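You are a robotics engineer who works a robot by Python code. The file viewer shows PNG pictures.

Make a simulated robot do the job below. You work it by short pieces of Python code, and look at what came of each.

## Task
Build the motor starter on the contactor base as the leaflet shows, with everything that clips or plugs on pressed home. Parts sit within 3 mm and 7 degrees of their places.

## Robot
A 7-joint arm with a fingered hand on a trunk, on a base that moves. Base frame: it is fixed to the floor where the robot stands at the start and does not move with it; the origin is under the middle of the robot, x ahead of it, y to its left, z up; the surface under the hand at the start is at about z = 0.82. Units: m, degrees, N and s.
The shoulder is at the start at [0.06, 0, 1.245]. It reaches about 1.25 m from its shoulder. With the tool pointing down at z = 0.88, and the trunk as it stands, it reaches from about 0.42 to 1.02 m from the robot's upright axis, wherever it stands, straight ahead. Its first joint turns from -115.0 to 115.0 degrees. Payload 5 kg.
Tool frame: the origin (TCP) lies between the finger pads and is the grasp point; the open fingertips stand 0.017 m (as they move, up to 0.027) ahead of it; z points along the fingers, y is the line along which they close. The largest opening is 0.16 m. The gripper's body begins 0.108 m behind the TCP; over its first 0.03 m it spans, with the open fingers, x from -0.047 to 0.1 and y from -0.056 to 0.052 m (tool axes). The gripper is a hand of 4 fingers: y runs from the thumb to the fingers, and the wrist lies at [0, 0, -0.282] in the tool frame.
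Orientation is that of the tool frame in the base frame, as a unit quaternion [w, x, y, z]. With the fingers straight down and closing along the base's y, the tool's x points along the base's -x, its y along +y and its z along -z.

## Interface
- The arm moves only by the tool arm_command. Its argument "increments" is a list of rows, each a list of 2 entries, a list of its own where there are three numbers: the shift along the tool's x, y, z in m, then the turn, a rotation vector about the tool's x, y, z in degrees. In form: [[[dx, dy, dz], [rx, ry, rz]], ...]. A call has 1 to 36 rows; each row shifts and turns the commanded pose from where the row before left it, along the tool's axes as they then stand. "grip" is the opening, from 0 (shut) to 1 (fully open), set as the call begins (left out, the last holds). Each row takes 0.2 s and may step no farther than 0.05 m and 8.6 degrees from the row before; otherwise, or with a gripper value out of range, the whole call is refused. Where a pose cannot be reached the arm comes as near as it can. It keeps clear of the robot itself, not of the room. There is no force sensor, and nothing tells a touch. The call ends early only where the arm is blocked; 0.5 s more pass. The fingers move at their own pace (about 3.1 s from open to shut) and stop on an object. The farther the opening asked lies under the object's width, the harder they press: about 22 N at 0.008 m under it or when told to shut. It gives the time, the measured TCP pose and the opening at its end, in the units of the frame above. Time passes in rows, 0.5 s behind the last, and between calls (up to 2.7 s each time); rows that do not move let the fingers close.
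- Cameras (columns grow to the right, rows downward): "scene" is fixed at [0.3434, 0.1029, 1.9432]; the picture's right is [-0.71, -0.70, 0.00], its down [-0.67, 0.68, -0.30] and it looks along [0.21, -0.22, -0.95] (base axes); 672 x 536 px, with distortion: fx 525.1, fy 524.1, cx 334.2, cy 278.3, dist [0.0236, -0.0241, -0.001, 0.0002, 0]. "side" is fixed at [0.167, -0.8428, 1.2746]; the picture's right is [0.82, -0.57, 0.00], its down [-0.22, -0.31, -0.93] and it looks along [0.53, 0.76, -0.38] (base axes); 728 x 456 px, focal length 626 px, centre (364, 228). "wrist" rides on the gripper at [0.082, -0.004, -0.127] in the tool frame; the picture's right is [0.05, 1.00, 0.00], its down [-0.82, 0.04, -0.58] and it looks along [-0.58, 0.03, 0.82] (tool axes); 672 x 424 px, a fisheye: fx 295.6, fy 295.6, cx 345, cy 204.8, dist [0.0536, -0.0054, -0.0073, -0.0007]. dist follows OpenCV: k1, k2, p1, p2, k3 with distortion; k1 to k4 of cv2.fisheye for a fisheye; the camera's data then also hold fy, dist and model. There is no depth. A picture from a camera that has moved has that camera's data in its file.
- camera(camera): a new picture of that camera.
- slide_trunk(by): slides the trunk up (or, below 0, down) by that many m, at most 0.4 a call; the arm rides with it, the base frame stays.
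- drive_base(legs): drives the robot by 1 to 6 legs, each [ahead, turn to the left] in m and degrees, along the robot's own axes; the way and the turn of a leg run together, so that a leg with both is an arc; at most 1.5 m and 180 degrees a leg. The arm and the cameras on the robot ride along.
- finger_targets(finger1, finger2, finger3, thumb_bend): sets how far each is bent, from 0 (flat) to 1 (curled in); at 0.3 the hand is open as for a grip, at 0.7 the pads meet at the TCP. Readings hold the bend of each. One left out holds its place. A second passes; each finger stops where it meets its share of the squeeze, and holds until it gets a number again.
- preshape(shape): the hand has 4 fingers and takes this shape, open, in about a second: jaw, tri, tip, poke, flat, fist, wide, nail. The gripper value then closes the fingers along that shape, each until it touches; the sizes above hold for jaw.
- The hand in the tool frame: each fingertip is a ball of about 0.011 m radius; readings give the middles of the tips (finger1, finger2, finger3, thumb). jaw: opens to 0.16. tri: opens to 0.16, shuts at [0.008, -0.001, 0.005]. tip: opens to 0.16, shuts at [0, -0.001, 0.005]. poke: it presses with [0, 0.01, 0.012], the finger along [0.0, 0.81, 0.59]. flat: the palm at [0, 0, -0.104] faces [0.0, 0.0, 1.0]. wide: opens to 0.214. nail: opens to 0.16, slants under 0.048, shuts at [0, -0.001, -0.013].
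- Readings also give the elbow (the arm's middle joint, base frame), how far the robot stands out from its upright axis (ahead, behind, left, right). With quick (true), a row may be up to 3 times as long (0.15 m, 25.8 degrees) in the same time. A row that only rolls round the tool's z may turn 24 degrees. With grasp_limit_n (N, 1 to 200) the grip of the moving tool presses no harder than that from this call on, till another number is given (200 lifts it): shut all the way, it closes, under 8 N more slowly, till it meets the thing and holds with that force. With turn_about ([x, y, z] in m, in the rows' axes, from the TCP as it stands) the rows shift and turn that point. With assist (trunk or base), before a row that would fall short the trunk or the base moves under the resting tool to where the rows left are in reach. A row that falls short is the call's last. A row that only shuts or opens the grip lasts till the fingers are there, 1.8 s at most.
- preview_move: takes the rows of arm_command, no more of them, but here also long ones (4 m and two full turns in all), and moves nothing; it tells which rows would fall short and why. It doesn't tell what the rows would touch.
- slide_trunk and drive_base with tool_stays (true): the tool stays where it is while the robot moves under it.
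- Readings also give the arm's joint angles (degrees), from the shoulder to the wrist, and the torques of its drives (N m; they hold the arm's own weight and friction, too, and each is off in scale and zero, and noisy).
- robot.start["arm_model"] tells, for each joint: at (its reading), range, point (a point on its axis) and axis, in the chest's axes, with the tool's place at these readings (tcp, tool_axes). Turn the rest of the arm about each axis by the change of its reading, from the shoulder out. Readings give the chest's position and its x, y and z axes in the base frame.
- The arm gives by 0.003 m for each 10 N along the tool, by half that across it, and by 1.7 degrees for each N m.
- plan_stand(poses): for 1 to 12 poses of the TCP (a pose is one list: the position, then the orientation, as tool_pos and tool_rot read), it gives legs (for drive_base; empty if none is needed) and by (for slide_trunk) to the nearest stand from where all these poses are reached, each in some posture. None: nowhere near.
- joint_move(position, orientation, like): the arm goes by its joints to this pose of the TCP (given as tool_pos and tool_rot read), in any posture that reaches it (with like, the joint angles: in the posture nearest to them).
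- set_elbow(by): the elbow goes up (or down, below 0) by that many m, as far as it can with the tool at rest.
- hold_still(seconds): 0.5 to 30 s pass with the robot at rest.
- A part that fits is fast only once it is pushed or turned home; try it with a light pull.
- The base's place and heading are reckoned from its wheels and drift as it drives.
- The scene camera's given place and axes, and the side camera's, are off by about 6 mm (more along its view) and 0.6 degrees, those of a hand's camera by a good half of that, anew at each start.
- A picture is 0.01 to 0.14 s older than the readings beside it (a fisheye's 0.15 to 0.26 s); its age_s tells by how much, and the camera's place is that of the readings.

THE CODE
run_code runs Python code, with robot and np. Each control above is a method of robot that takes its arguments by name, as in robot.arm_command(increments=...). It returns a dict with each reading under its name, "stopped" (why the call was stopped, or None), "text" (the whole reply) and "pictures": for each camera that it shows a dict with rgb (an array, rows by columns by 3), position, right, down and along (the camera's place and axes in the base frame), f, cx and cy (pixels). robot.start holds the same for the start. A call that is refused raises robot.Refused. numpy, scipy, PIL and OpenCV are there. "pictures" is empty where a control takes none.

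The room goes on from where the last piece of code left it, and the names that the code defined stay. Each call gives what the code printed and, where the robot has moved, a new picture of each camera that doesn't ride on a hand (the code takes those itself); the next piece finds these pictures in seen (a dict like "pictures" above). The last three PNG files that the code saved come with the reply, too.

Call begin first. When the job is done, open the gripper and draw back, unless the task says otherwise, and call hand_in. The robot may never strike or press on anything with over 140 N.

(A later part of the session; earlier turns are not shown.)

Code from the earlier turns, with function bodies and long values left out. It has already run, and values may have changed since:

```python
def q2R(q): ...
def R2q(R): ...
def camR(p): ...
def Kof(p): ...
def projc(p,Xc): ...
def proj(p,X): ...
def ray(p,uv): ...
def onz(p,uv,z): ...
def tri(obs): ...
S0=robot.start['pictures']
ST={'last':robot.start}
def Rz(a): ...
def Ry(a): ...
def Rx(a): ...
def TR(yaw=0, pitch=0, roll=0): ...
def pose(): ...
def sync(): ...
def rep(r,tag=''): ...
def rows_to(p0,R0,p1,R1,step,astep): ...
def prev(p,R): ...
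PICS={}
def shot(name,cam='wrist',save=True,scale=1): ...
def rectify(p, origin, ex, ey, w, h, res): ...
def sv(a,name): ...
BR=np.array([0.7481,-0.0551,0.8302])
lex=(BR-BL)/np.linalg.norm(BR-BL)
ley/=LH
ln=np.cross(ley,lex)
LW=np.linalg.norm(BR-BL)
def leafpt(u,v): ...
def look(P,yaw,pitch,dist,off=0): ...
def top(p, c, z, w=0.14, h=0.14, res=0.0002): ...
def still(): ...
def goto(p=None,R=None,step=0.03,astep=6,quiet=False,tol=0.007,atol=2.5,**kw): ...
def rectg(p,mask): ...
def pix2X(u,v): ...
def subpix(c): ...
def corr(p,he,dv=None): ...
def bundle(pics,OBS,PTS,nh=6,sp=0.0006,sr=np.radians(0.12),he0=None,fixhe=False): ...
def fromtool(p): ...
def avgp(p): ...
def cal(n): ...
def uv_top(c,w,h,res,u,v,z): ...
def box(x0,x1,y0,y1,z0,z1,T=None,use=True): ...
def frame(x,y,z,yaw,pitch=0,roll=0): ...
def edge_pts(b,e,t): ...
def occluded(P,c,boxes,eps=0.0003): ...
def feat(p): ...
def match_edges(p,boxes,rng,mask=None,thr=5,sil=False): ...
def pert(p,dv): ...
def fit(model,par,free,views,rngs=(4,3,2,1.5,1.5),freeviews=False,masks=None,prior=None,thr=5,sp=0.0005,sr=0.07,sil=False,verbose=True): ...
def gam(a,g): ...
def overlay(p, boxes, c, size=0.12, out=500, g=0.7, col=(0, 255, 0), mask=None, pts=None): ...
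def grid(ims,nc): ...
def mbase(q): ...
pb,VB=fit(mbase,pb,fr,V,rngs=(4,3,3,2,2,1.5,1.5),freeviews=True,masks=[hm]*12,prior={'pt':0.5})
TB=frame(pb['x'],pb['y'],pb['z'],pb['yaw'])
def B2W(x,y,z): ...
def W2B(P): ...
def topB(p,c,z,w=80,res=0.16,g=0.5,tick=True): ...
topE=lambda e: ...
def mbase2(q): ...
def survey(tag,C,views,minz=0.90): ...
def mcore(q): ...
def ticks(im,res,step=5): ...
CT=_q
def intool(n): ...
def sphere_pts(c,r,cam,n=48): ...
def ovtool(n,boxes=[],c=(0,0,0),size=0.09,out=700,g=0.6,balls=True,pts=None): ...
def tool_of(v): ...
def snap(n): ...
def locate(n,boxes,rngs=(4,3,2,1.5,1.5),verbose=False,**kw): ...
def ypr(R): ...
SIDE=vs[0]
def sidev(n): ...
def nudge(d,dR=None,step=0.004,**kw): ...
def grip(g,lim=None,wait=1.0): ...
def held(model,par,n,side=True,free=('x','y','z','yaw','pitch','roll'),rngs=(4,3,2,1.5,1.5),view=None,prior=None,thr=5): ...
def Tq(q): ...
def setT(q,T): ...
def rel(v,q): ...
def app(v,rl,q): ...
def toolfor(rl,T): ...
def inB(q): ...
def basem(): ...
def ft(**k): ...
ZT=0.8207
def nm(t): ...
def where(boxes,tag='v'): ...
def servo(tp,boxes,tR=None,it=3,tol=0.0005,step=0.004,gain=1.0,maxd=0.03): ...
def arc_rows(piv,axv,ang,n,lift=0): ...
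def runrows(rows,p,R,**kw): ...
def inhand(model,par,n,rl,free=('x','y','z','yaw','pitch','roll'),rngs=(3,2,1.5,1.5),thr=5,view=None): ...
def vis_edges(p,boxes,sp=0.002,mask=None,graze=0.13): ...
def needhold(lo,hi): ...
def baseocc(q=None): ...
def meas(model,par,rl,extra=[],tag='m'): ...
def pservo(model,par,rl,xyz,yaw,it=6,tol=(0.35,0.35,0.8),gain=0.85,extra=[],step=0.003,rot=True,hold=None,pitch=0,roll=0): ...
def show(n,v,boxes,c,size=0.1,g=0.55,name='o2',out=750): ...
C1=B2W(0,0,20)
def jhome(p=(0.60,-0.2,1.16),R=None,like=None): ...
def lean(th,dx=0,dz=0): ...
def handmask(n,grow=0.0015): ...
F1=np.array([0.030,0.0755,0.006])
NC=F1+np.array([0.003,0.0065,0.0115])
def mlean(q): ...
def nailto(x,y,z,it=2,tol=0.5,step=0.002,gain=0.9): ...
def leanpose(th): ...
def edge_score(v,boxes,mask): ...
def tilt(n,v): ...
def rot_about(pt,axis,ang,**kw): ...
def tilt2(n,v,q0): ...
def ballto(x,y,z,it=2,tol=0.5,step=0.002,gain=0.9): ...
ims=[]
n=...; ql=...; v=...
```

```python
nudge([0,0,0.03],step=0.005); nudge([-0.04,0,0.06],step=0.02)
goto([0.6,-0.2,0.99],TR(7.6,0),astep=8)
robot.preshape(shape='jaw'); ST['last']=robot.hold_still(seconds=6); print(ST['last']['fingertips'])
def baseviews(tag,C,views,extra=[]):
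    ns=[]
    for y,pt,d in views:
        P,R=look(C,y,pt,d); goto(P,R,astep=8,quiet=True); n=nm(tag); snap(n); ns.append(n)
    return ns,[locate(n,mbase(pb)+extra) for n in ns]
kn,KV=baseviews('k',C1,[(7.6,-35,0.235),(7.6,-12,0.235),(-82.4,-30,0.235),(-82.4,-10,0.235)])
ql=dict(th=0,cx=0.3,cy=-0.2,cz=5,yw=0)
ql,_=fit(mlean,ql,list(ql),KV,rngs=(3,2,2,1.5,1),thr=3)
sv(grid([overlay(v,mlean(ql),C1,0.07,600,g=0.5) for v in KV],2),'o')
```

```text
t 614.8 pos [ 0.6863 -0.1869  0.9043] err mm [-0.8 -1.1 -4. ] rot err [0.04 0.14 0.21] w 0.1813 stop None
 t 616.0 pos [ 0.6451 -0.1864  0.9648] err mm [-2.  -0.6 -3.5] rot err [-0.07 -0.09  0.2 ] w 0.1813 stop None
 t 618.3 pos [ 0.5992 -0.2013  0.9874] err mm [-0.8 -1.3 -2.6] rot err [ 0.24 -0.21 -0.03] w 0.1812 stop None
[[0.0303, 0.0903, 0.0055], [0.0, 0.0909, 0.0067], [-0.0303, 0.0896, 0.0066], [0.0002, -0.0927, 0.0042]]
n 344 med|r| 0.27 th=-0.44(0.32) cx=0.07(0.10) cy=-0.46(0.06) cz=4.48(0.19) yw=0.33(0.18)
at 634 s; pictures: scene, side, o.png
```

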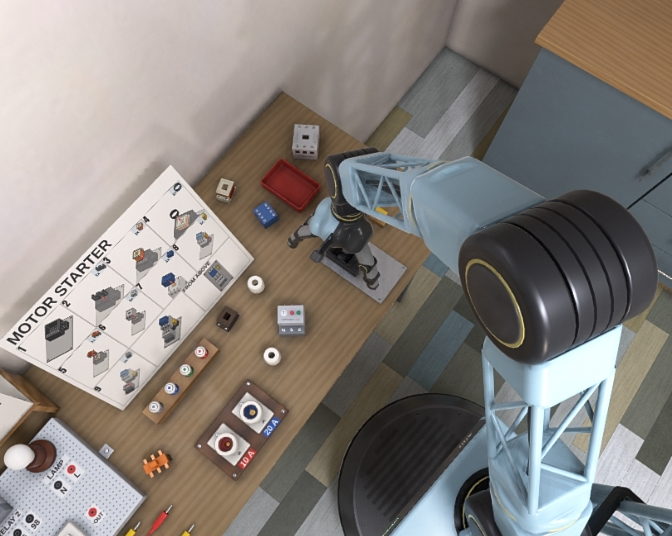

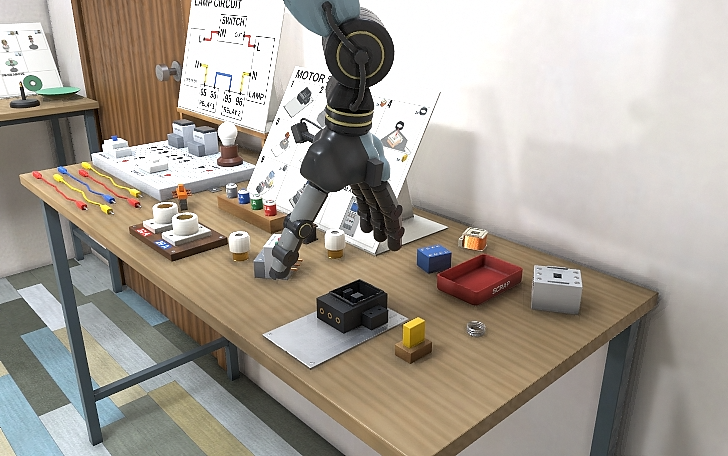

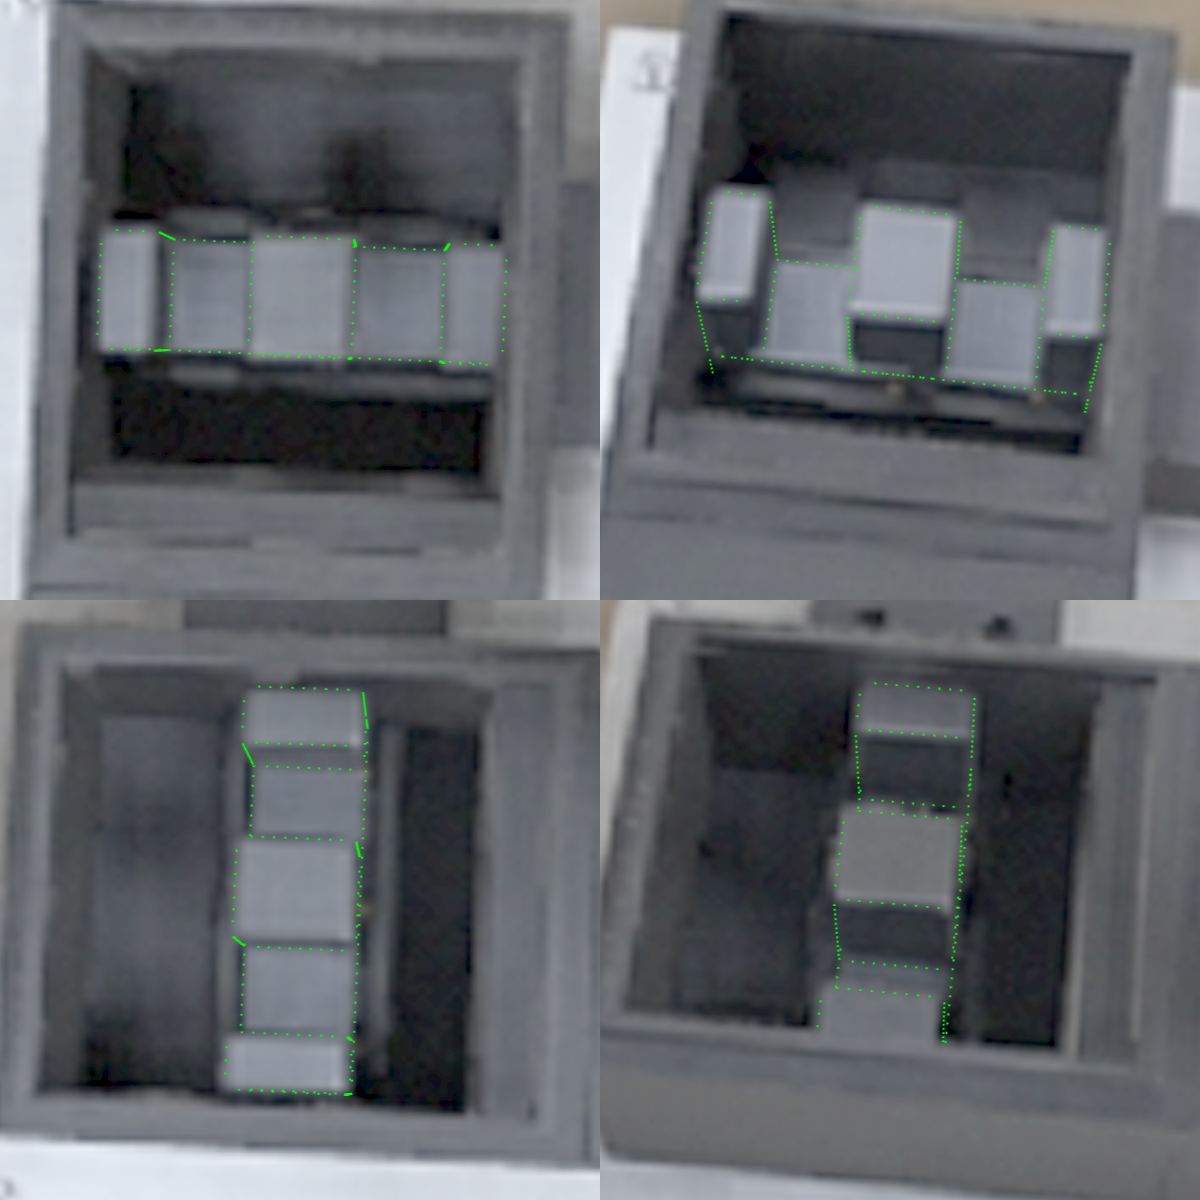

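```python
QCORE=dict(ql); CORE=[b for b in mlean(QCORE)[:4]]
def handspheres():
    T=np.array(ST['last']['fingertips']); S=[(t,0.015) for t in T]
    for i,t in enumerate(T):
        s=1 if i<3 else -1; S.append((np.array([t[0],s*max(abs(t[1])*0.3+0.052,0.06),-0.055]),0.018))
    S+=[(np.array([x,y,z]),0.02) for x in(-0.04,0.04) for y in(-0.04,0.04) for z in(-0.11,-0.15)]+[(np.array([0.09,0,-0.135]),0.03),(np.array([-0.06,0,-0.14]),0.02),(np.array([0,0,-0.21]),0.045),(np.array([0,0,-0.282]),0.07)]
    return S
def clear(P,R):
    out=9;wall=9
    for c,r in handspheres():
        X=P+R@c; u=(X-BR)@lex; d=(X-BR)@ln; w=-(X-BR)@ley
        dist=np.linalg.norm([max(u-0.005,0),max(d,0),max(X[2]-1.095,0),max(X[0]-0.93,0)]) if u>-LW else np.linalg.norm([u+LW,max(d,0)])
        out=min(out,dist-r); wall=min(wall,(np.array([1.025,-0.416,0])-X)@TB[0][:,0]-r)
    return round(out,3),round(wall,3)
Ck=np.array([0.905,-0.12,0.84])
goto([0.66,-0.22,0.99],TR(7.6,0),astep=8,grip=0.55); grip(0.55,200,1)
plan=[]
for P,y,pt in [([0.83,-0.2,0.93],15,0),([0.87,-0.2,0.925],60,-5),([0.875,-0.185,0.92],25,-25),([0.90,-0.22,0.925],70,-15)]:
    P=np.array(P);R=TR(y,pt); print(clear(P,R),proj(CT,R.T@(Ck-P)).round(0)); plan.append((P,R))
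```

```text
t 636.5 pos [ 0.6592 -0.2213  0.9875] err mm [-0.8 -1.3 -2.5] rot err [0.   0.   0.08] w 0.0884 stop None
grip 0.55 w 0.0885 tips [[-0.0001, 0.0534, 0.0063], [0.0002, -0.0567, 0.0038]]
(np.float64(0.061), np.float64(0.085)) [[400. 225.]]
(np.float64(0.069), np.float64(0.04)) [[350. 232.]]
(np.float64(0.043), np.float64(-0.065)) [[396. 246.]]
(np.float64(0.072), np.float64(-0.006)) [[371. 265.]]
at 638 s; pictures: scene, side
```

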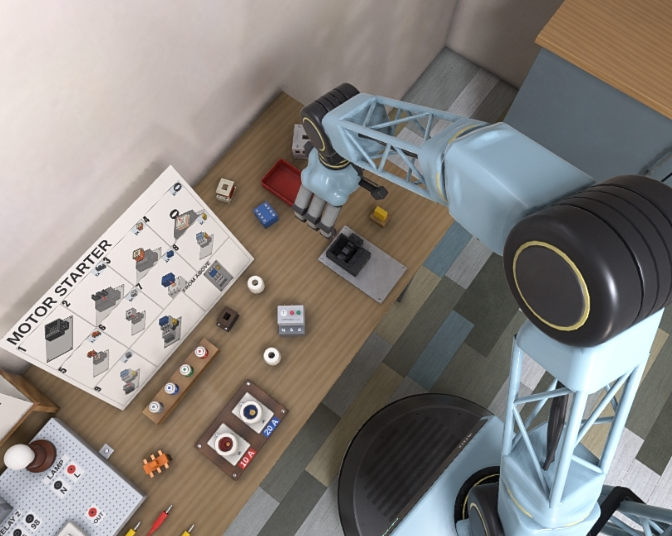

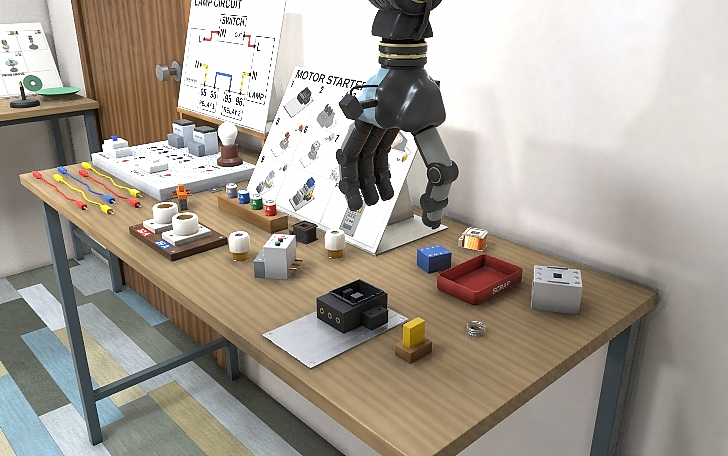

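```python
print(W2B(onz(S0['scene'],[(447,46),(368,139)],0.0)),W2B(onz(S0['scene'],[(283,92),(200,180)],ZT)),W2B(Ck))
plan=[]
for P,y,pt in [([0.82,-0.2,0.93],15,0),([0.865,-0.2,0.92],55,0),([0.895,-0.175,0.93],45,5),([0.87,-0.16,0.93],10,5)]:
    P=np.array(P);R=TR(y,pt); print(clear(P,R),proj(CT,R.T@(Ck-P)).round(0)); plan.append((P,R))
on=[]
for P,R in plan:
    if min(clear(P,R))<0.02: continue
    goto(P,R,astep=6); n=nm('coil'); snap(n); on.append(n)
print(ST['last']['joint angles'],ST['last']['elbow'])
goto([0.80,-0.22,0.96],TR(20,0))
sv(grid([overlay(cal(n),[],Ck,0.08,500) for n in on]+[overlay(sidev(n),[],Ck,0.08,500),overlay(S0['scene'],[],Ck,0.08,500)],3),'o')
sv(PICS[on[0]]['rgb'],'w')
```

```text
[[  407.7376 -1348.973   -824.4877]
 [  412.1296  -747.5898  -824.4877]] [[ 396.5601 -272.8326   -3.7877]
 [ 400.0606   39.9157   -3.7877]] [308.4151  37.6187  15.5123]
(np.float64(0.061), np.float64(0.095)) [[396. 232.]]
(np.float64(0.07), np.float64(0.054)) [[354. 226.]]
(np.float64(0.047), np.float64(0.029)) [[380. 171.]]
(np.float64(0.029), np.float64(0.052)) [[383. 166.]]
 t 639.6 pos [ 0.8189 -0.2037  0.9259] err mm [-1.1 -3.7 -4.1] rot err [ 0.01 -0.11 -0.18] w 0.0885 stop None
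 t 642.1 pos [ 0.8658 -0.2017  0.9189] err mm [ 0.8 -1.7 -1.1] rot err [ 0.15 -0.05 -0.23] w 0.0885 stop None
 t 643.4 pos [ 0.8943 -0.1783  0.9293] err mm [-0.7 -3.3 -0.7] rot err [ 0.39  0.08 -0.28] w 0.0885 stop None
 t 645.4 pos [ 0.8691 -0.1625  0.9283] err mm [-0.9 -2.5 -1.7] rot err [ 0.07 -0.29 -0.46] w 0.0885 stop None
[24.0, 48.1, 20.1, 76.6, -16.2, 53.2, -101.3] [0.4285, -0.1492, 1.4177]
 t 647.3 pos [ 0.7985 -0.2212  0.9554] err mm [-1.5 -1.2 -4.6] rot err [ 0.09  0.13 -0.3 ] w 0.0885 stop None
at 647 s; pictures: scene, side, o.png, w.png
```

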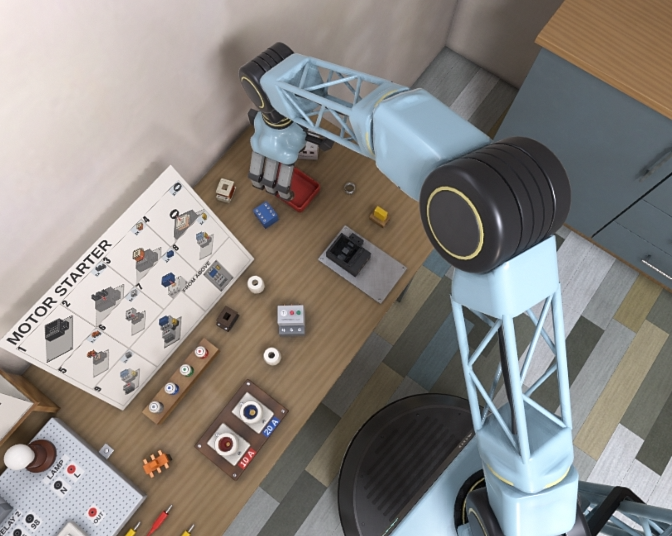

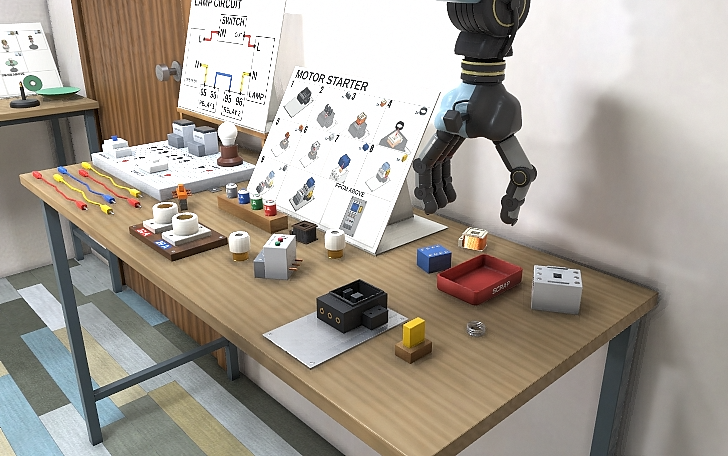

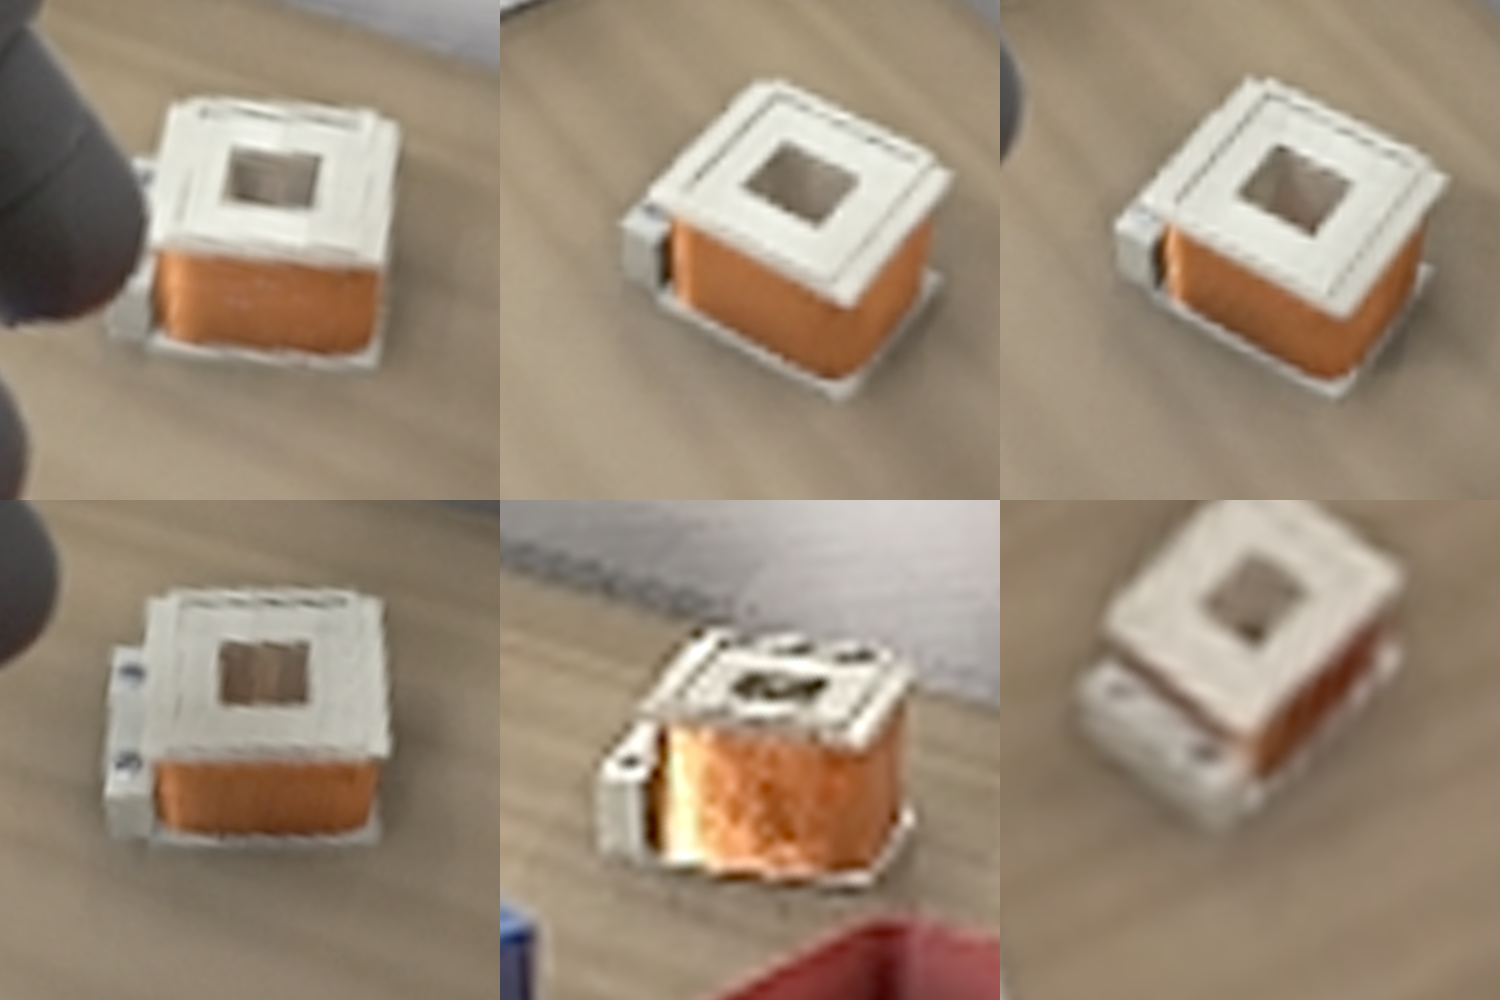

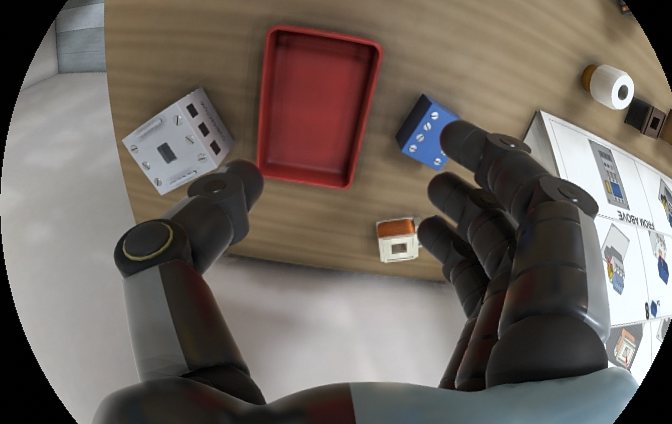

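```python
def mcoil(q):
    T=q.get('T') or Tq(q); a,b,h=q['a'],q['b'],q['h']
    holeE=lambda e:(e[0]!=2 and e[2]==1)
    return [box(-a,a,-b,b,0,q['t0'],T),box(-a,a,-b,b,h-q['t1'],h,T),box(-a+1,a-1,-b+1,b-1,q['t0'],h-q['t1'],T,False),
            box(a,q['tx'],-q['ty'],q['ty'],q['tz0'],q['tz1'],T),box(-q['hx'],q['hx'],-q['hy'],q['hy'],h-q['hd']-0.01,h-q['hd'],T,holeE)]
Vk=[cal(n) for n in on]
pk=dict(x=906,y=-121,z=820.7,yaw=115,a=17.5,b=15,h=26,t0=1.5,t1=2.5,tx=24,ty=14,tz0=2,tz1=15,hx=7.5,hy=6.5,hd=0)
def hole_c(i,u,v):
    pass
X,e=tri([(Vk[0],proj(Vk[0],Ck)[0]),(Vk[1],proj(Vk[1],Ck)[0])])
def ov_ray(p,c,size,out,u,v):
    c=np.array(c,float); al=c-p['position']; D=np.linalg.norm(al); al/=D
    rt=np.cross(al,[0,0,1.]) if abs(al[2])<0.95 else -np.array(p['right']); rt=rt-al*(rt@al); rt/=np.linalg.norm(rt); dn=np.cross(al,rt)
    return proj(p,c+rt*(u-out/2)*size/out+dn*(v-out/2)*size/out)[0]
def tri_ov(views,c,size,out,uvs): return tri([(v,ov_ray(v,c,size,out,*uv)) for v,uv in zip(views,uvs) if uv is not None])
vs=Vk+[sidev(n)]
hc=tri_ov(vs,Ck,0.08,500,[(273,180),(303,184),(297,191),(266,174),(280,187)]); print(hc)
c1=tri_ov(vs,Ck,0.08,500,[(381,255),(350,293),(344,305),(389,243),(363,232)]); print(c1)
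c2=tri_ov(vs,Ck,0.08,500,[(400,120),(452,172),(449,177),(384,100),(414,162)]); print(c2)
c3=tri_ov(vs,Ck,0.08,500,[(376,366),(342,400),(338,397),(378,343),(370,388)]); print(c3)
```

```text
(array([ 0.915 , -0.1176,  0.8471]), [array([0.2, 0.6]), array([ 0.8, -0.9]), array([-0.1,  0.4]), array([0.1, 0.1]), array([0.3, 0.1])])
(array([ 0.9103, -0.1407,  0.8478]), [array([0.3, 0.8]), array([ 0.7, -0.7]), array([-0.7,  0.3]), array([ 0.6, -0.9]), array([ 0.4, -0.1])])
(array([ 0.9364, -0.128 ,  0.8487]), [array([0.4, 0.2]), array([ 0.6, -1.1]), array([0.2, 0.1]), array([0.5, 0.2]), array([ 0.7, -0.1])])
(array([ 0.91  , -0.1415,  0.821 ]), [array([0.2, 0.3]), array([ 0.4, -0.7]), array([-0.5, -0.2]), array([0.2, 0.4]), array([-0.1, -0. ])])
at 647 s; pictures: none, as the robot has not moved
```

```python
pk=dict(x=915,y=-117.6,z=820.7,yaw=116,a=18,b=15,h=27,t0=1.5,t1=2.0,tx=24.5,ty=14,tz0=2,tz1=15,hx=7.5,hy=6.5,hd=0.7)
pk,Vk2=fit(mcoil,pk,['x','y','yaw','a','b','h','t0','t1','tx','ty','tz0','tz1','hx','hy','hd'],Vk,rngs=(3,2,2,1.5,1),freeviews=True,masks=[handmask(n) for n in on],prior=dict(t0=1,t1=1,hd=1))
sv(grid([overlay(v,mcoil(pk),Tq(pk)[1]+[0,0,0.015],0.065,600,g=1.3,col=(0,120,0)) for v in Vk2],2),'o')
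```

```text
n 619 med|r| 0.17 x=917.52(0.32) y=-115.20(0.31) yaw=117.49(0.20) a=19.53(0.06) b=17.50(0.08) h=22.48(0.18) t0=0.22(0.21) t1=0.17(0.17) tx=26.45(0.16) ty=15.42(0.23) tz0=-3.60(0.73) tz1=9.86(0.40) hx=7.50(5.00) hy=6.50(5.00) hd=0.70(1.00)
at 647 s; pictures: o.png
```

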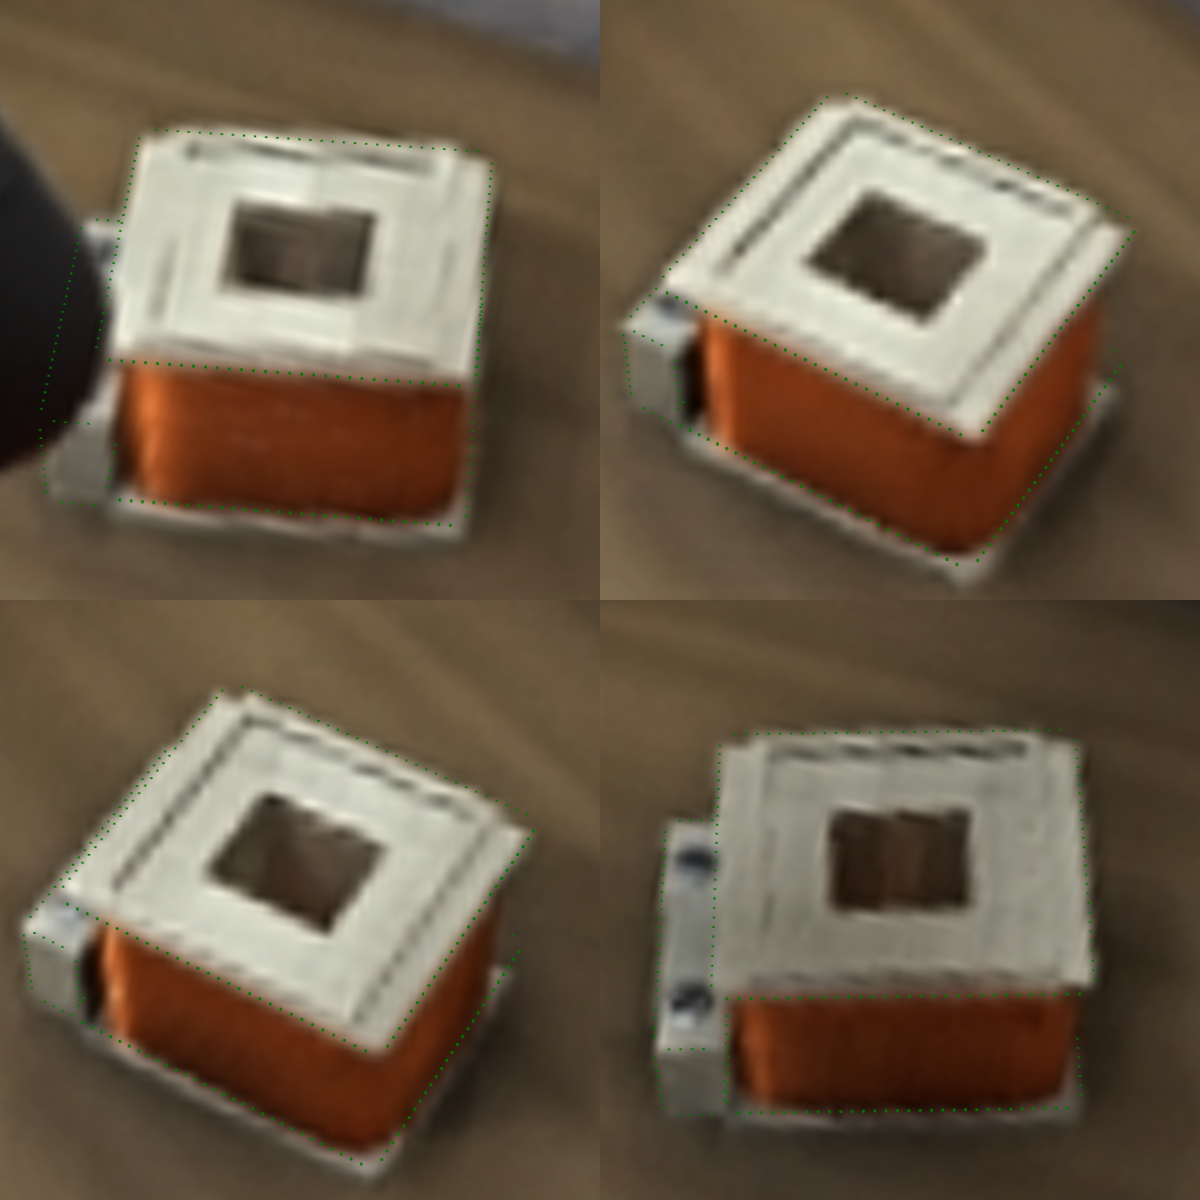

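```python
def mcoil(q):
    T=q.get('T') or Tq(q); a,b,h=q['a'],q['b'],q['h']
    holeE=lambda e:(e[0]!=2 and e[2]==1)
    topx=lambda e:(e[0]==1 and e[2]==1) or (e[0]!=2 and e[2]==0)
    bot=lambda e:(e[0]!=2 and e[2]==0)
    rib=lambda s:(lambda e:(e[0]==0 and e[2]==1 and e[1]==s))
    return [box(-a,a,-b,b,0,q['t0'],T,lambda e:e[0]!=2),box(-a,a,-b,b,h-q['t1'],h,T,topx),box(-a+1.5,a-1.5,-b+1,b-1,q['t0'],h-q['t1'],T,False),
            box(a,q['tx'],-q['ty'],q['ty'],q['tz0'],q['tz1'],T,lambda e:not(e[0]!=0 and e[1]==0 and e[0]==1)),box(-q['hx'],q['hx'],-q['hy'],q['hy'],h-0.01,h,T,holeE),
            box(-14.5,14.5,b-1.5,b,h,h+q['rz'],T,rib(1)),box(-14.5,14.5,-b,-b+1.5,h,h+q['rz'],T,rib(0))]
pk=dict(x=915,y=-117.6,z=820.7,yaw=117.3,a=19,b=15,h=26.4,t0=1.5,t1=1.5,tx=25.5,ty=14,tz0=2,tz1=15,hx=7.5,hy=6.5,rz=2)
sk=sidev(on[0]); sk['tool']=(Ck,np.eye(3))
pk,Vk2=fit(mcoil,pk,['x','y','yaw','a','b','h','t0','t1','tx','ty','tz0','tz1','hx','hy','rz'],Vk+[sk],rngs=(1.5,1.5,1,1),freeviews=True,masks=[handmask(n) for n in on]+[None],prior=dict(t0=.3,t1=.3,rz=0.7,h=1))
sv(grid([overlay(v,mcoil(pk),Tq(pk)[1]+[0,0,0.015],0.065,500,g=1.3,col=(0,160,0)) for v in Vk2],3),'o')
```

```text
n 807 med|r| 0.2 x=915.97(0.30) y=-116.12(0.30) yaw=117.54(0.22) a=19.26(0.06) b=15.92(0.09) h=24.56(0.19) t0=1.02(0.18) t1=1.61(0.16) tx=26.03(0.15) ty=14.90(0.23) tz0=-1.23(0.63) tz1=12.33(0.34) hx=7.55(0.11) hy=6.46(0.11) rz=2.18(0.16)
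at 647 s; pictures: o.png
```

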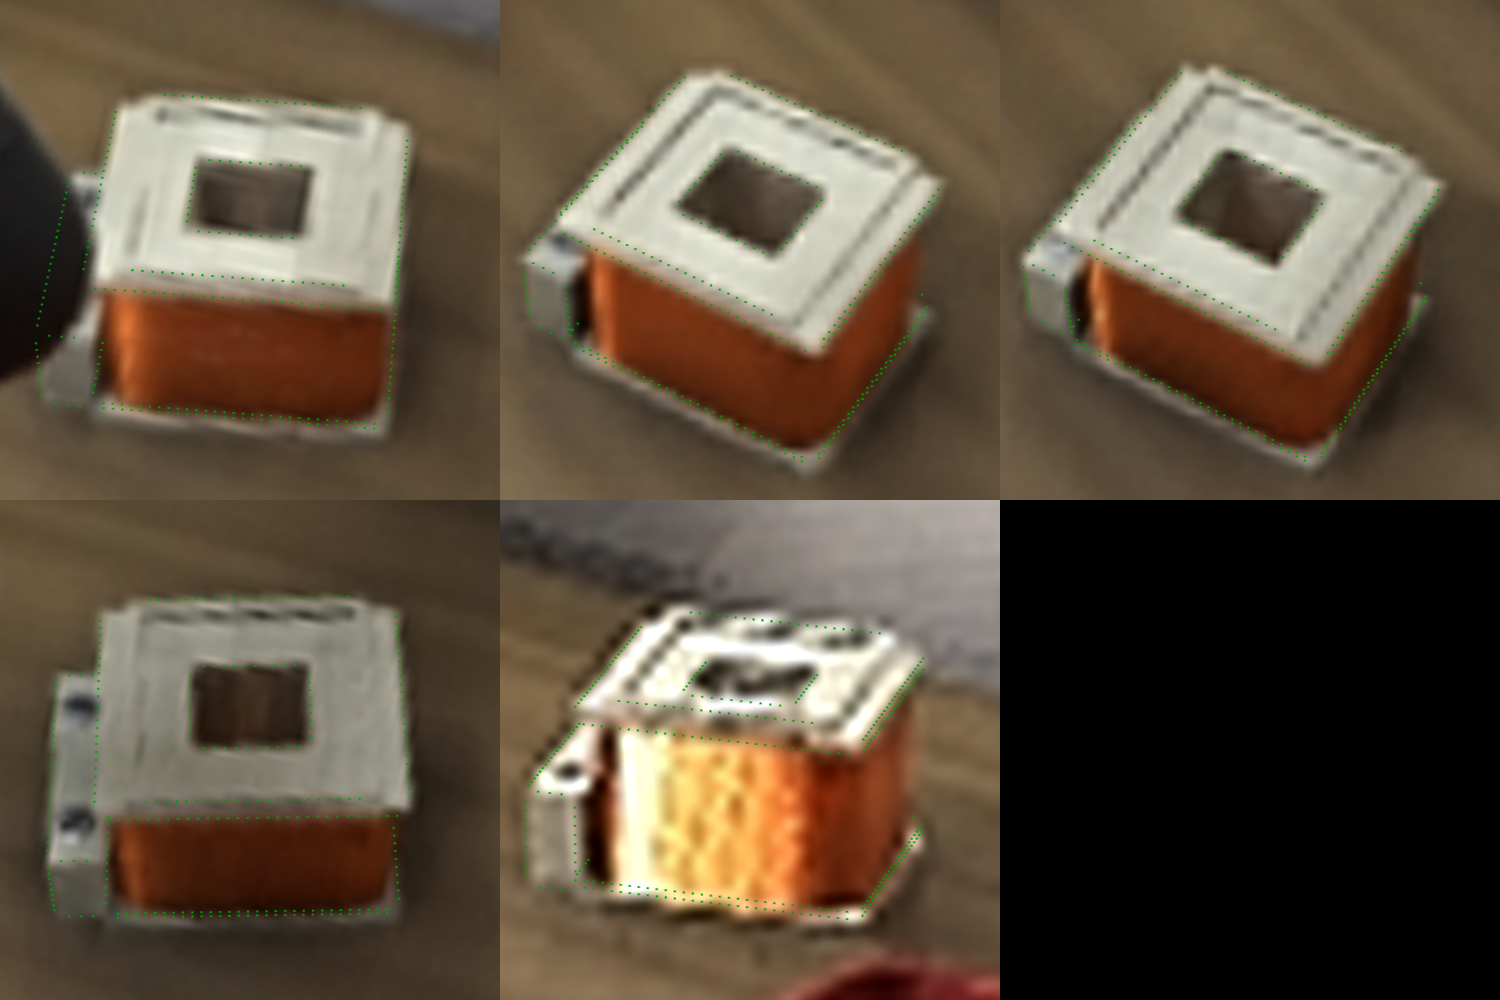

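```python
print('foot corners',W2B(onz(SIDE,[(376,254),(448,228)],0.822)),'support',W2B(onz(SIDE,[(414,222),(386,231)],0.823)),'top right',W2B(tri([(SIDE,(440,92)),(S0['scene'],(170,166))])[0]))
def mcoil(q):
    T=q.get('T') or Tq(q); a,b,h=q['a'],q['b'],q['h']
    holeE=lambda e:(e[0]!=2 and e[2]==1)
    topx=lambda e:(e[0]==1 and e[2]==1) or (e[0]==0 and e[2]==0) or (e[0]==1 and e[2]==0)
    rib=lambda s:(lambda e:(e[0]==0 and e[2]==1 and e[1]==s))
    return [box(-a,a,-b,b,0,q['t0'],T,False),box(-a,a,-b,b,h-q['t1'],h,T,topx),box(-a+1.5,a-1.5,-b+q['wr'],b-q['wr'],q['t0'],h-q['t1'],T,lambda e:(e[0]==0 and e[2]==0)),
            box(a,q['tx'],-q['ty'],q['ty'],q['tz0'],q['tz1'],T,lambda e:(e[0]!=2 and e[2]==1 and not(e[0]==1 and e[1]==0)) or (e[0]==2 and e[1]==1)),box(-q['hx'],q['hx'],-q['hy'],q['hy'],h-0.01,h,T,holeE),
            box(-14.5,14.5,b-1.5,b,h,h+q['rz'],T,rib(1)),box(-14.5,14.5,-b,-b+1.5,h,h+q['rz'],T,rib(0))]
pk.update(x=915,y=-117.4,h=26,t0=1.6,wr=0.7,tz0=0,tz1=14,b=15.6)
pk,Vk2=fit(mcoil,pk,['x','y','yaw','a','b','h','t1','tx','ty','tz1','hx','hy','rz','wr'],Vk+[sk],rngs=(1.5,1.5,1,1),freeviews=True,masks=[handmask(n) for n in on]+[None],prior=dict(wr=.5,t1=.3,rz=0.7,h=1))
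grip(0.31,200,1.5)
Rk=TR(pk['yaw']-90,0,2.0); Pk=np.array([pk['x']*1e-3,pk['y']*1e-3,ZT+0.0243+0.005]); print(Pk,clear(Pk,Rk),ST['last']['fingertips'])
goto(Pk+[-0.04,-0.03,0.07],Rk); goto(Pk+[0,0,0.045],step=0.012)
n,v,P,R=where(mcoil(pk)); print(P,ypr(R),(P-tool_of(cal(n))[0])*1000)
show(n,v,mcoil(pk),Tq(pk)[1]+[0,0,0.03],0.14,g=1)
```

```text
foot corners [[163.9291 130.7715  -2.4877]
 [346.6526 123.6756  -2.4877]] support [[319.8446 187.027   -1.4877]
 [247.7533 191.3599  -1.4877]] top right [312.0751 123.9088 261.1114]
n 613 med|r| 0.16 x=914.79(0.37) y=-117.35(0.37) yaw=117.39(0.24) a=19.17(0.08) b=15.82(0.10) h=26.53(0.39) t1=1.51(0.17) tx=25.74(0.16) ty=14.97(0.24) tz1=14.44(0.49) hx=7.48(0.11) hy=6.40(0.11) rz=2.14(0.16) wr=0.86(0.28)
grip 0.31 w 0.05 tips [[0.0007, 0.0356, 0.0062], [0.0005, -0.0367, 0.0046]]
[ 0.9148 -0.1173  0.85  ] (np.float64(-0.005), np.float64(-0.008)) [[0.0305, 0.0347, 0.0068], [0.0007, 0.0356, 0.0062], [-0.0302, 0.0349, 0.0063], [0.0005, -0.0367, 0.0046]]
 t 651.6 pos [ 0.8733 -0.1495  0.9151] err mm [-1.5 -2.2 -4.9] rot err [-0.05  0.21 -0.09] w 0.05 stop None
 t 653.3 pos [ 0.9138 -0.1192  0.8918] err mm [-1.  -1.9 -3.2] rot err [ 0.06  0.24 -0.2 ] w 0.05 stop None
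[ 0.9143 -0.1191  0.8925] [27.2576 -0.1617  2.191 ] [ 0.3392 -0.0158  0.5968]
at 654 s; pictures: scene, side, o2.png
```

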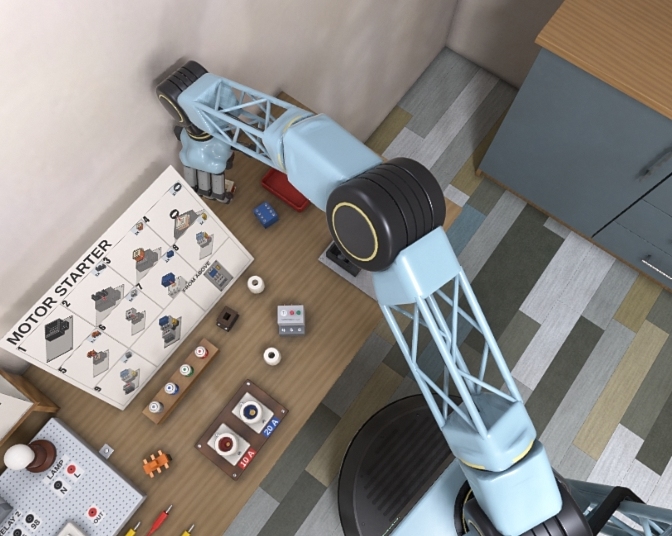

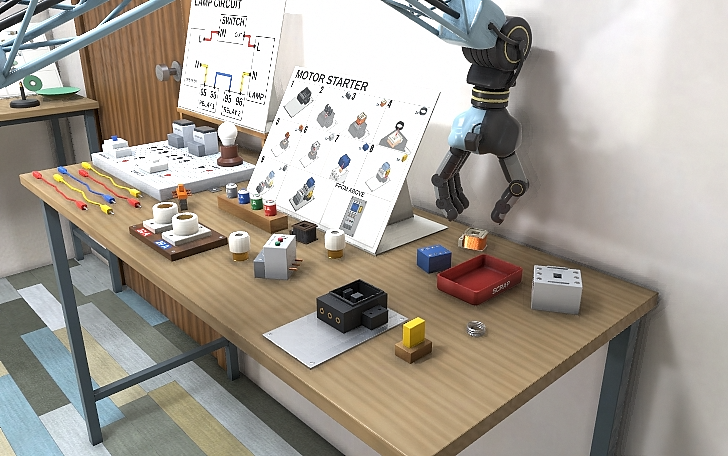

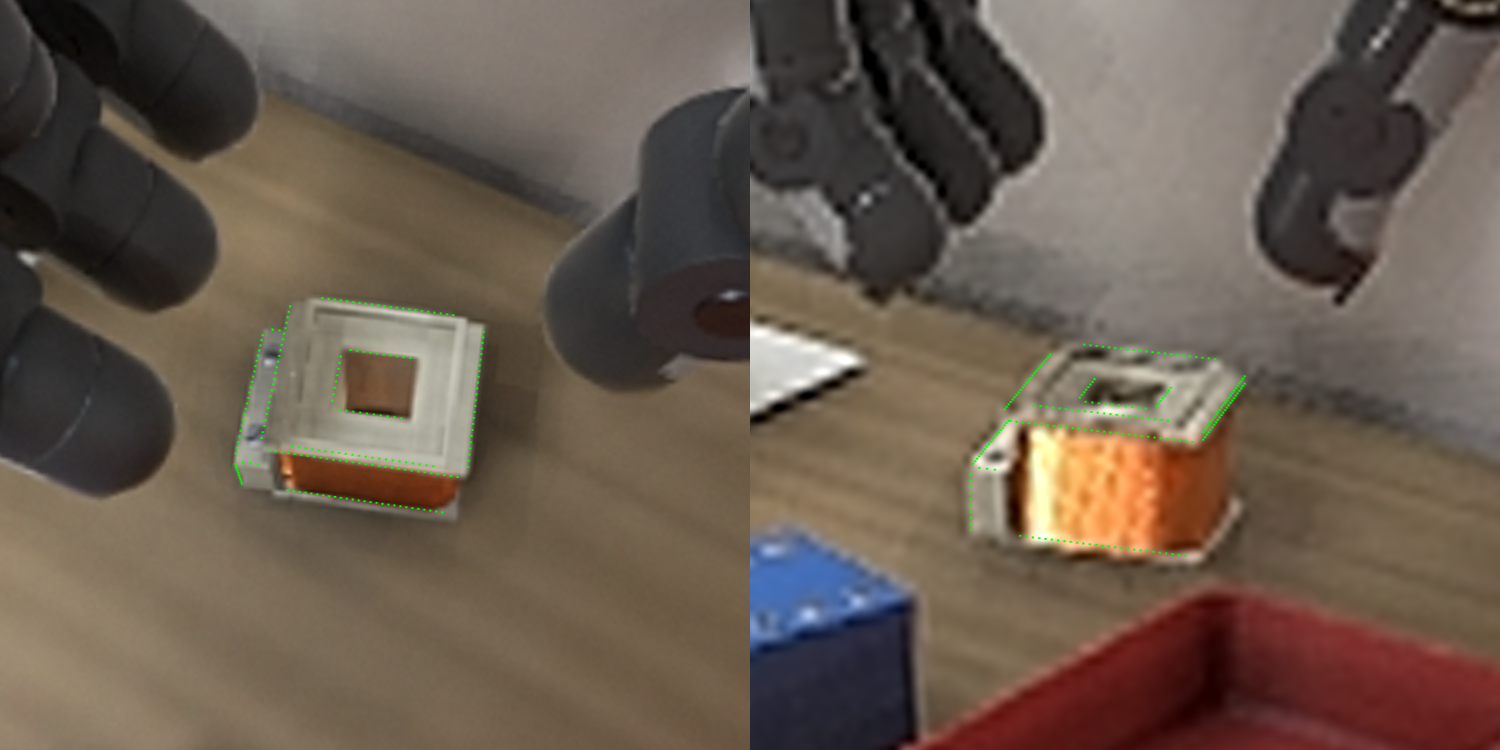

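```python
bx=mcoil(pk); Pk=np.array([pk['x']*1e-3,pk['y']*1e-3,ZT+0.0244+0.005])+Rk@np.array([0,0.0003,0])
servo(Pk+[0,0,0.012],bx,it=1,maxd=0.04,step=0.006)
n,v,P,R=servo(Pk,bx,it=3)
REL=rel(v,pk); print(REL[1]*1000); RELK0=REL
grip(0.21,20,2); print(ST['last']['fingertips'])
n=nm('e'); snap(n); q,REL=inhand(mcoil,pk,n,REL)
nudge([0,0,0.005],step=0.002)
for i in range(3):
    n=nm('e'); v=snap(n); q,REL=inhand(mcoil,pk,n,REL); ST['last']=robot.hold_still(seconds=3)
show(n,v,mcoil(q),Tq(q)[1]+[0,0,0.02],0.09,g=1)
```

```text
at [ 0.9142 -0.1191  0.8925] ypr [27.31 -0.17  2.14] d [  0.4    1.99 -30.4 ] vs reading [0.4 0.  0.6]
 at [ 0.9143 -0.1181  0.8627] ypr [27.26 -0.15  2.12] d [ 0.35  1.06 -0.57] vs reading [-0.2 -0.5 -0.5]
 at [ 0.9143 -0.1181  0.8628] ypr [27.26 -0.14  2.12] d [  0.39   1.06 -12.64] vs reading [-0.2 -0.6 -0.4]
 at [ 0.9145 -0.1171  0.8492] ypr [27.23 -0.18  2.09] d [ 0.14 -0.01  0.87] vs reading [0.8 0.1 0.1]
 at [ 0.9146 -0.1171  0.8503] ypr [27.26 -0.15  2.12] d [ 0.03  0.04 -0.14] vs reading [ 0.2  0.9 -0.4]
[-0.129  -1.3693 29.5228]
grip 0.21 w 0.0336 tips [[0.0008, 0.0277, 0.0068], [0.0006, -0.0308, 0.0038]]
[[0.0306, 0.0261, 0.0061], [0.0008, 0.0277, 0.0068], [-0.0298, 0.0271, 0.007], [0.0006, -0.0308, 0.0038]]
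 t 663.6 w 0.0336 in tool [ 0.84 -1.24 28.83] [89.85  3.72  0.9 ] px [344.34 163.23] world z 822.44 tilt 1.53 1.08
 t 664.8 pos [ 0.914  -0.1169  0.8556] err mm [-1.7 -2.6 -2.2] rot err [ 0.04  0.35 -0.2 ] w 0.0334 stop None
 t 665.3 w 0.0334 in tool [-0.13 -1.81 29.86] [90.37  5.13 -0.39] px [343.27 163.83] world z 825.44 tilt 2.97 -0.18
 t 668.8 w 0.0334 in tool [-0.13 -2.08 29.83] [90.06  5.69 -0.43] px [342.83 163.84] world z 825.36 tilt 3.53 -0.22
 t 672.3 w 0.0334 in tool [-0.08 -1.98 29.75] [90.12  5.44 -0.42] px [343.   163.84] world z 825.45 tilt 3.28 -0.21
at 675 s; pictures: scene, side, o2.png
```

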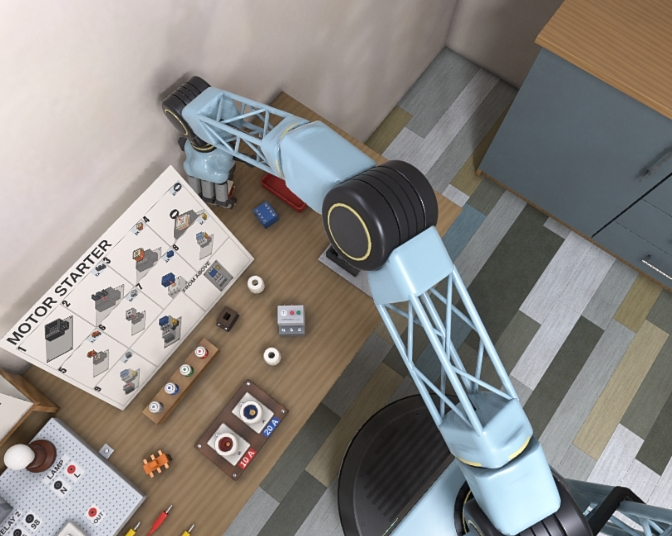

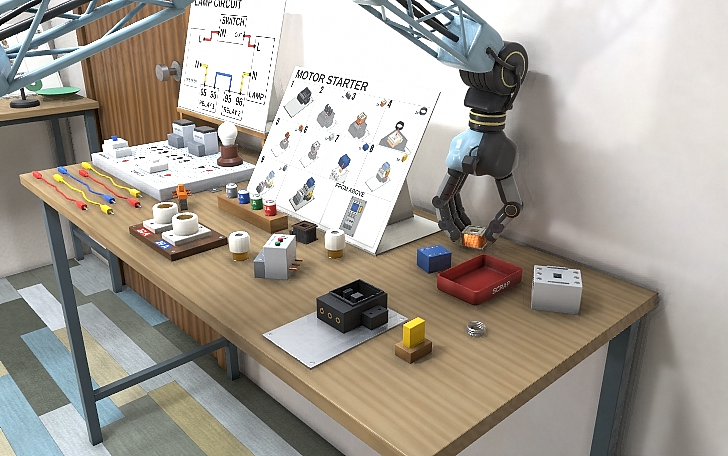

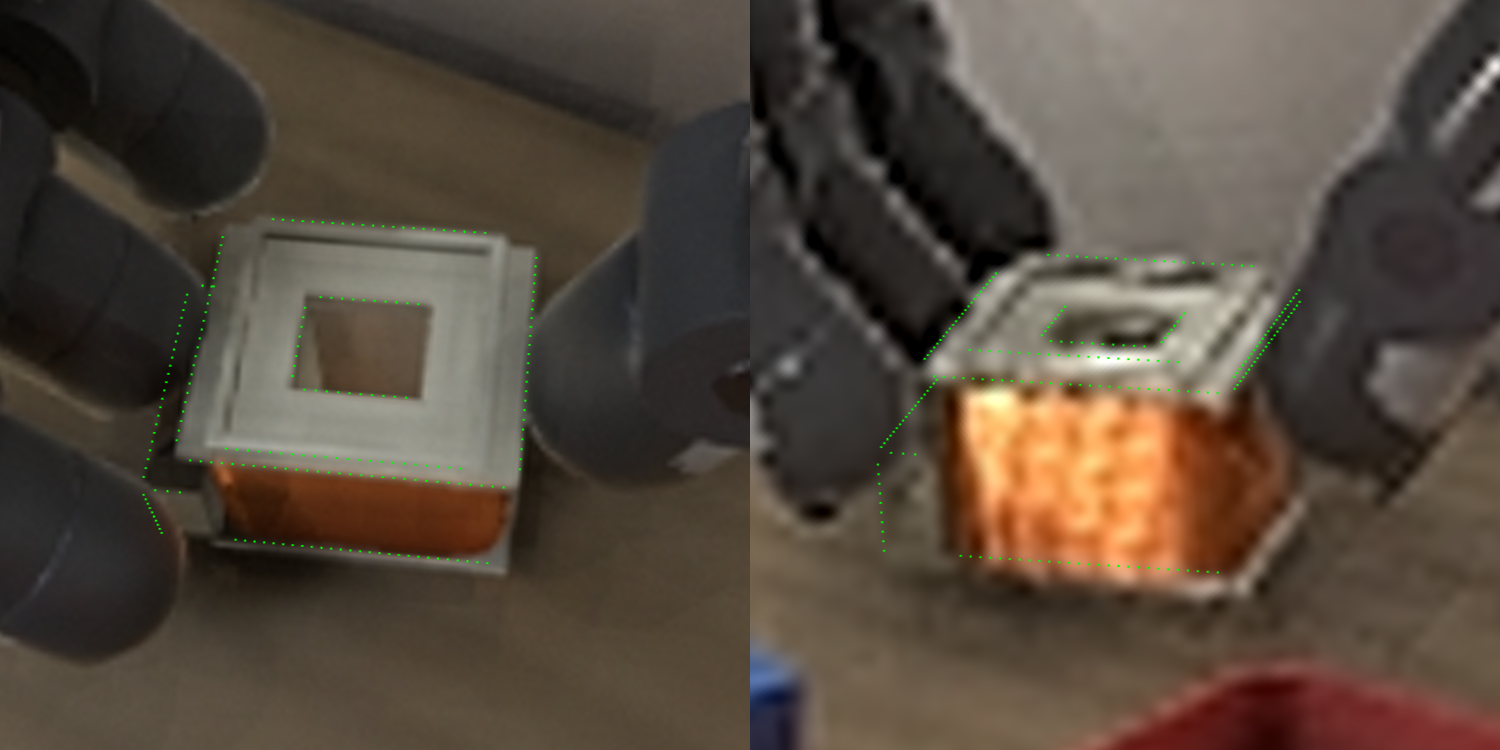

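```python
grip(0.185,20,2); print(ST['last']['fingertips'])
for i in range(2):
    n=nm('e'); v=snap(n); q,REL=inhand(mcoil,pk,n,REL); ST['last']=robot.hold_still(seconds=3)
nudge([-0.015,-0.012,0.001],step=0.01); nudge([0.005,0.004,0],Rz(-8),step=0.01)
n=nm('e'); v=snap(n); q,REL=inhand(mcoil,pk,n,REL); print(ST['last']['fingertips'])
show(n,v,mcoil(q),Tq(q)[1]+[0,0,0.02],0.09,g=1)
```

```text
grip 0.185 w 0.0306 tips [[-0.0002, 0.0278, 0.0069], [0.0002, -0.0291, 0.0045]]
[[0.0302, 0.022, 0.0065], [-0.0002, 0.0278, 0.0069], [-0.0298, 0.0237, 0.0057], [0.0002, -0.0291, 0.0045]]
 t 678.7 w 0.0302 in tool [ 1.84 -1.41 27.43] [90.55  5.49  0.9 ] px [344.16 162.8 ] world z 827.79 tilt 3.32 1.11
 t 682.2 w 0.0303 in tool [ 1.74 -1.31 27.68] [91.1   4.64  0.95] px [344.31 162.76] world z 827.54 tilt 2.47 1.13
 t 686.1 pos [ 0.8994 -0.1274  0.8573] err mm [-1.3 -1.1 -1.5] rot err [ 0.09  0.13 -0.09] w 0.0305 stop None
 t 687.0 pos [ 0.9055 -0.1243  0.8557] err mm [-0.2 -2.  -3.1] rot err [ 0.05  0.25 -0.27] w 0.0304 stop None
 t 687.5 w 0.031 in tool [ 1.6  -1.92 27.67] [90.75  5.11  0.73] px [343.26 162.94] world z 827.88 tilt 2.95 0.93
[[0.0298, 0.023, 0.0063], [-0.0002, 0.0278, 0.0069], [-0.0294, 0.0246, 0.0055], [0.0002, -0.0289, 0.0039]]
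at 687 s; pictures: scene, side, o2.png
```

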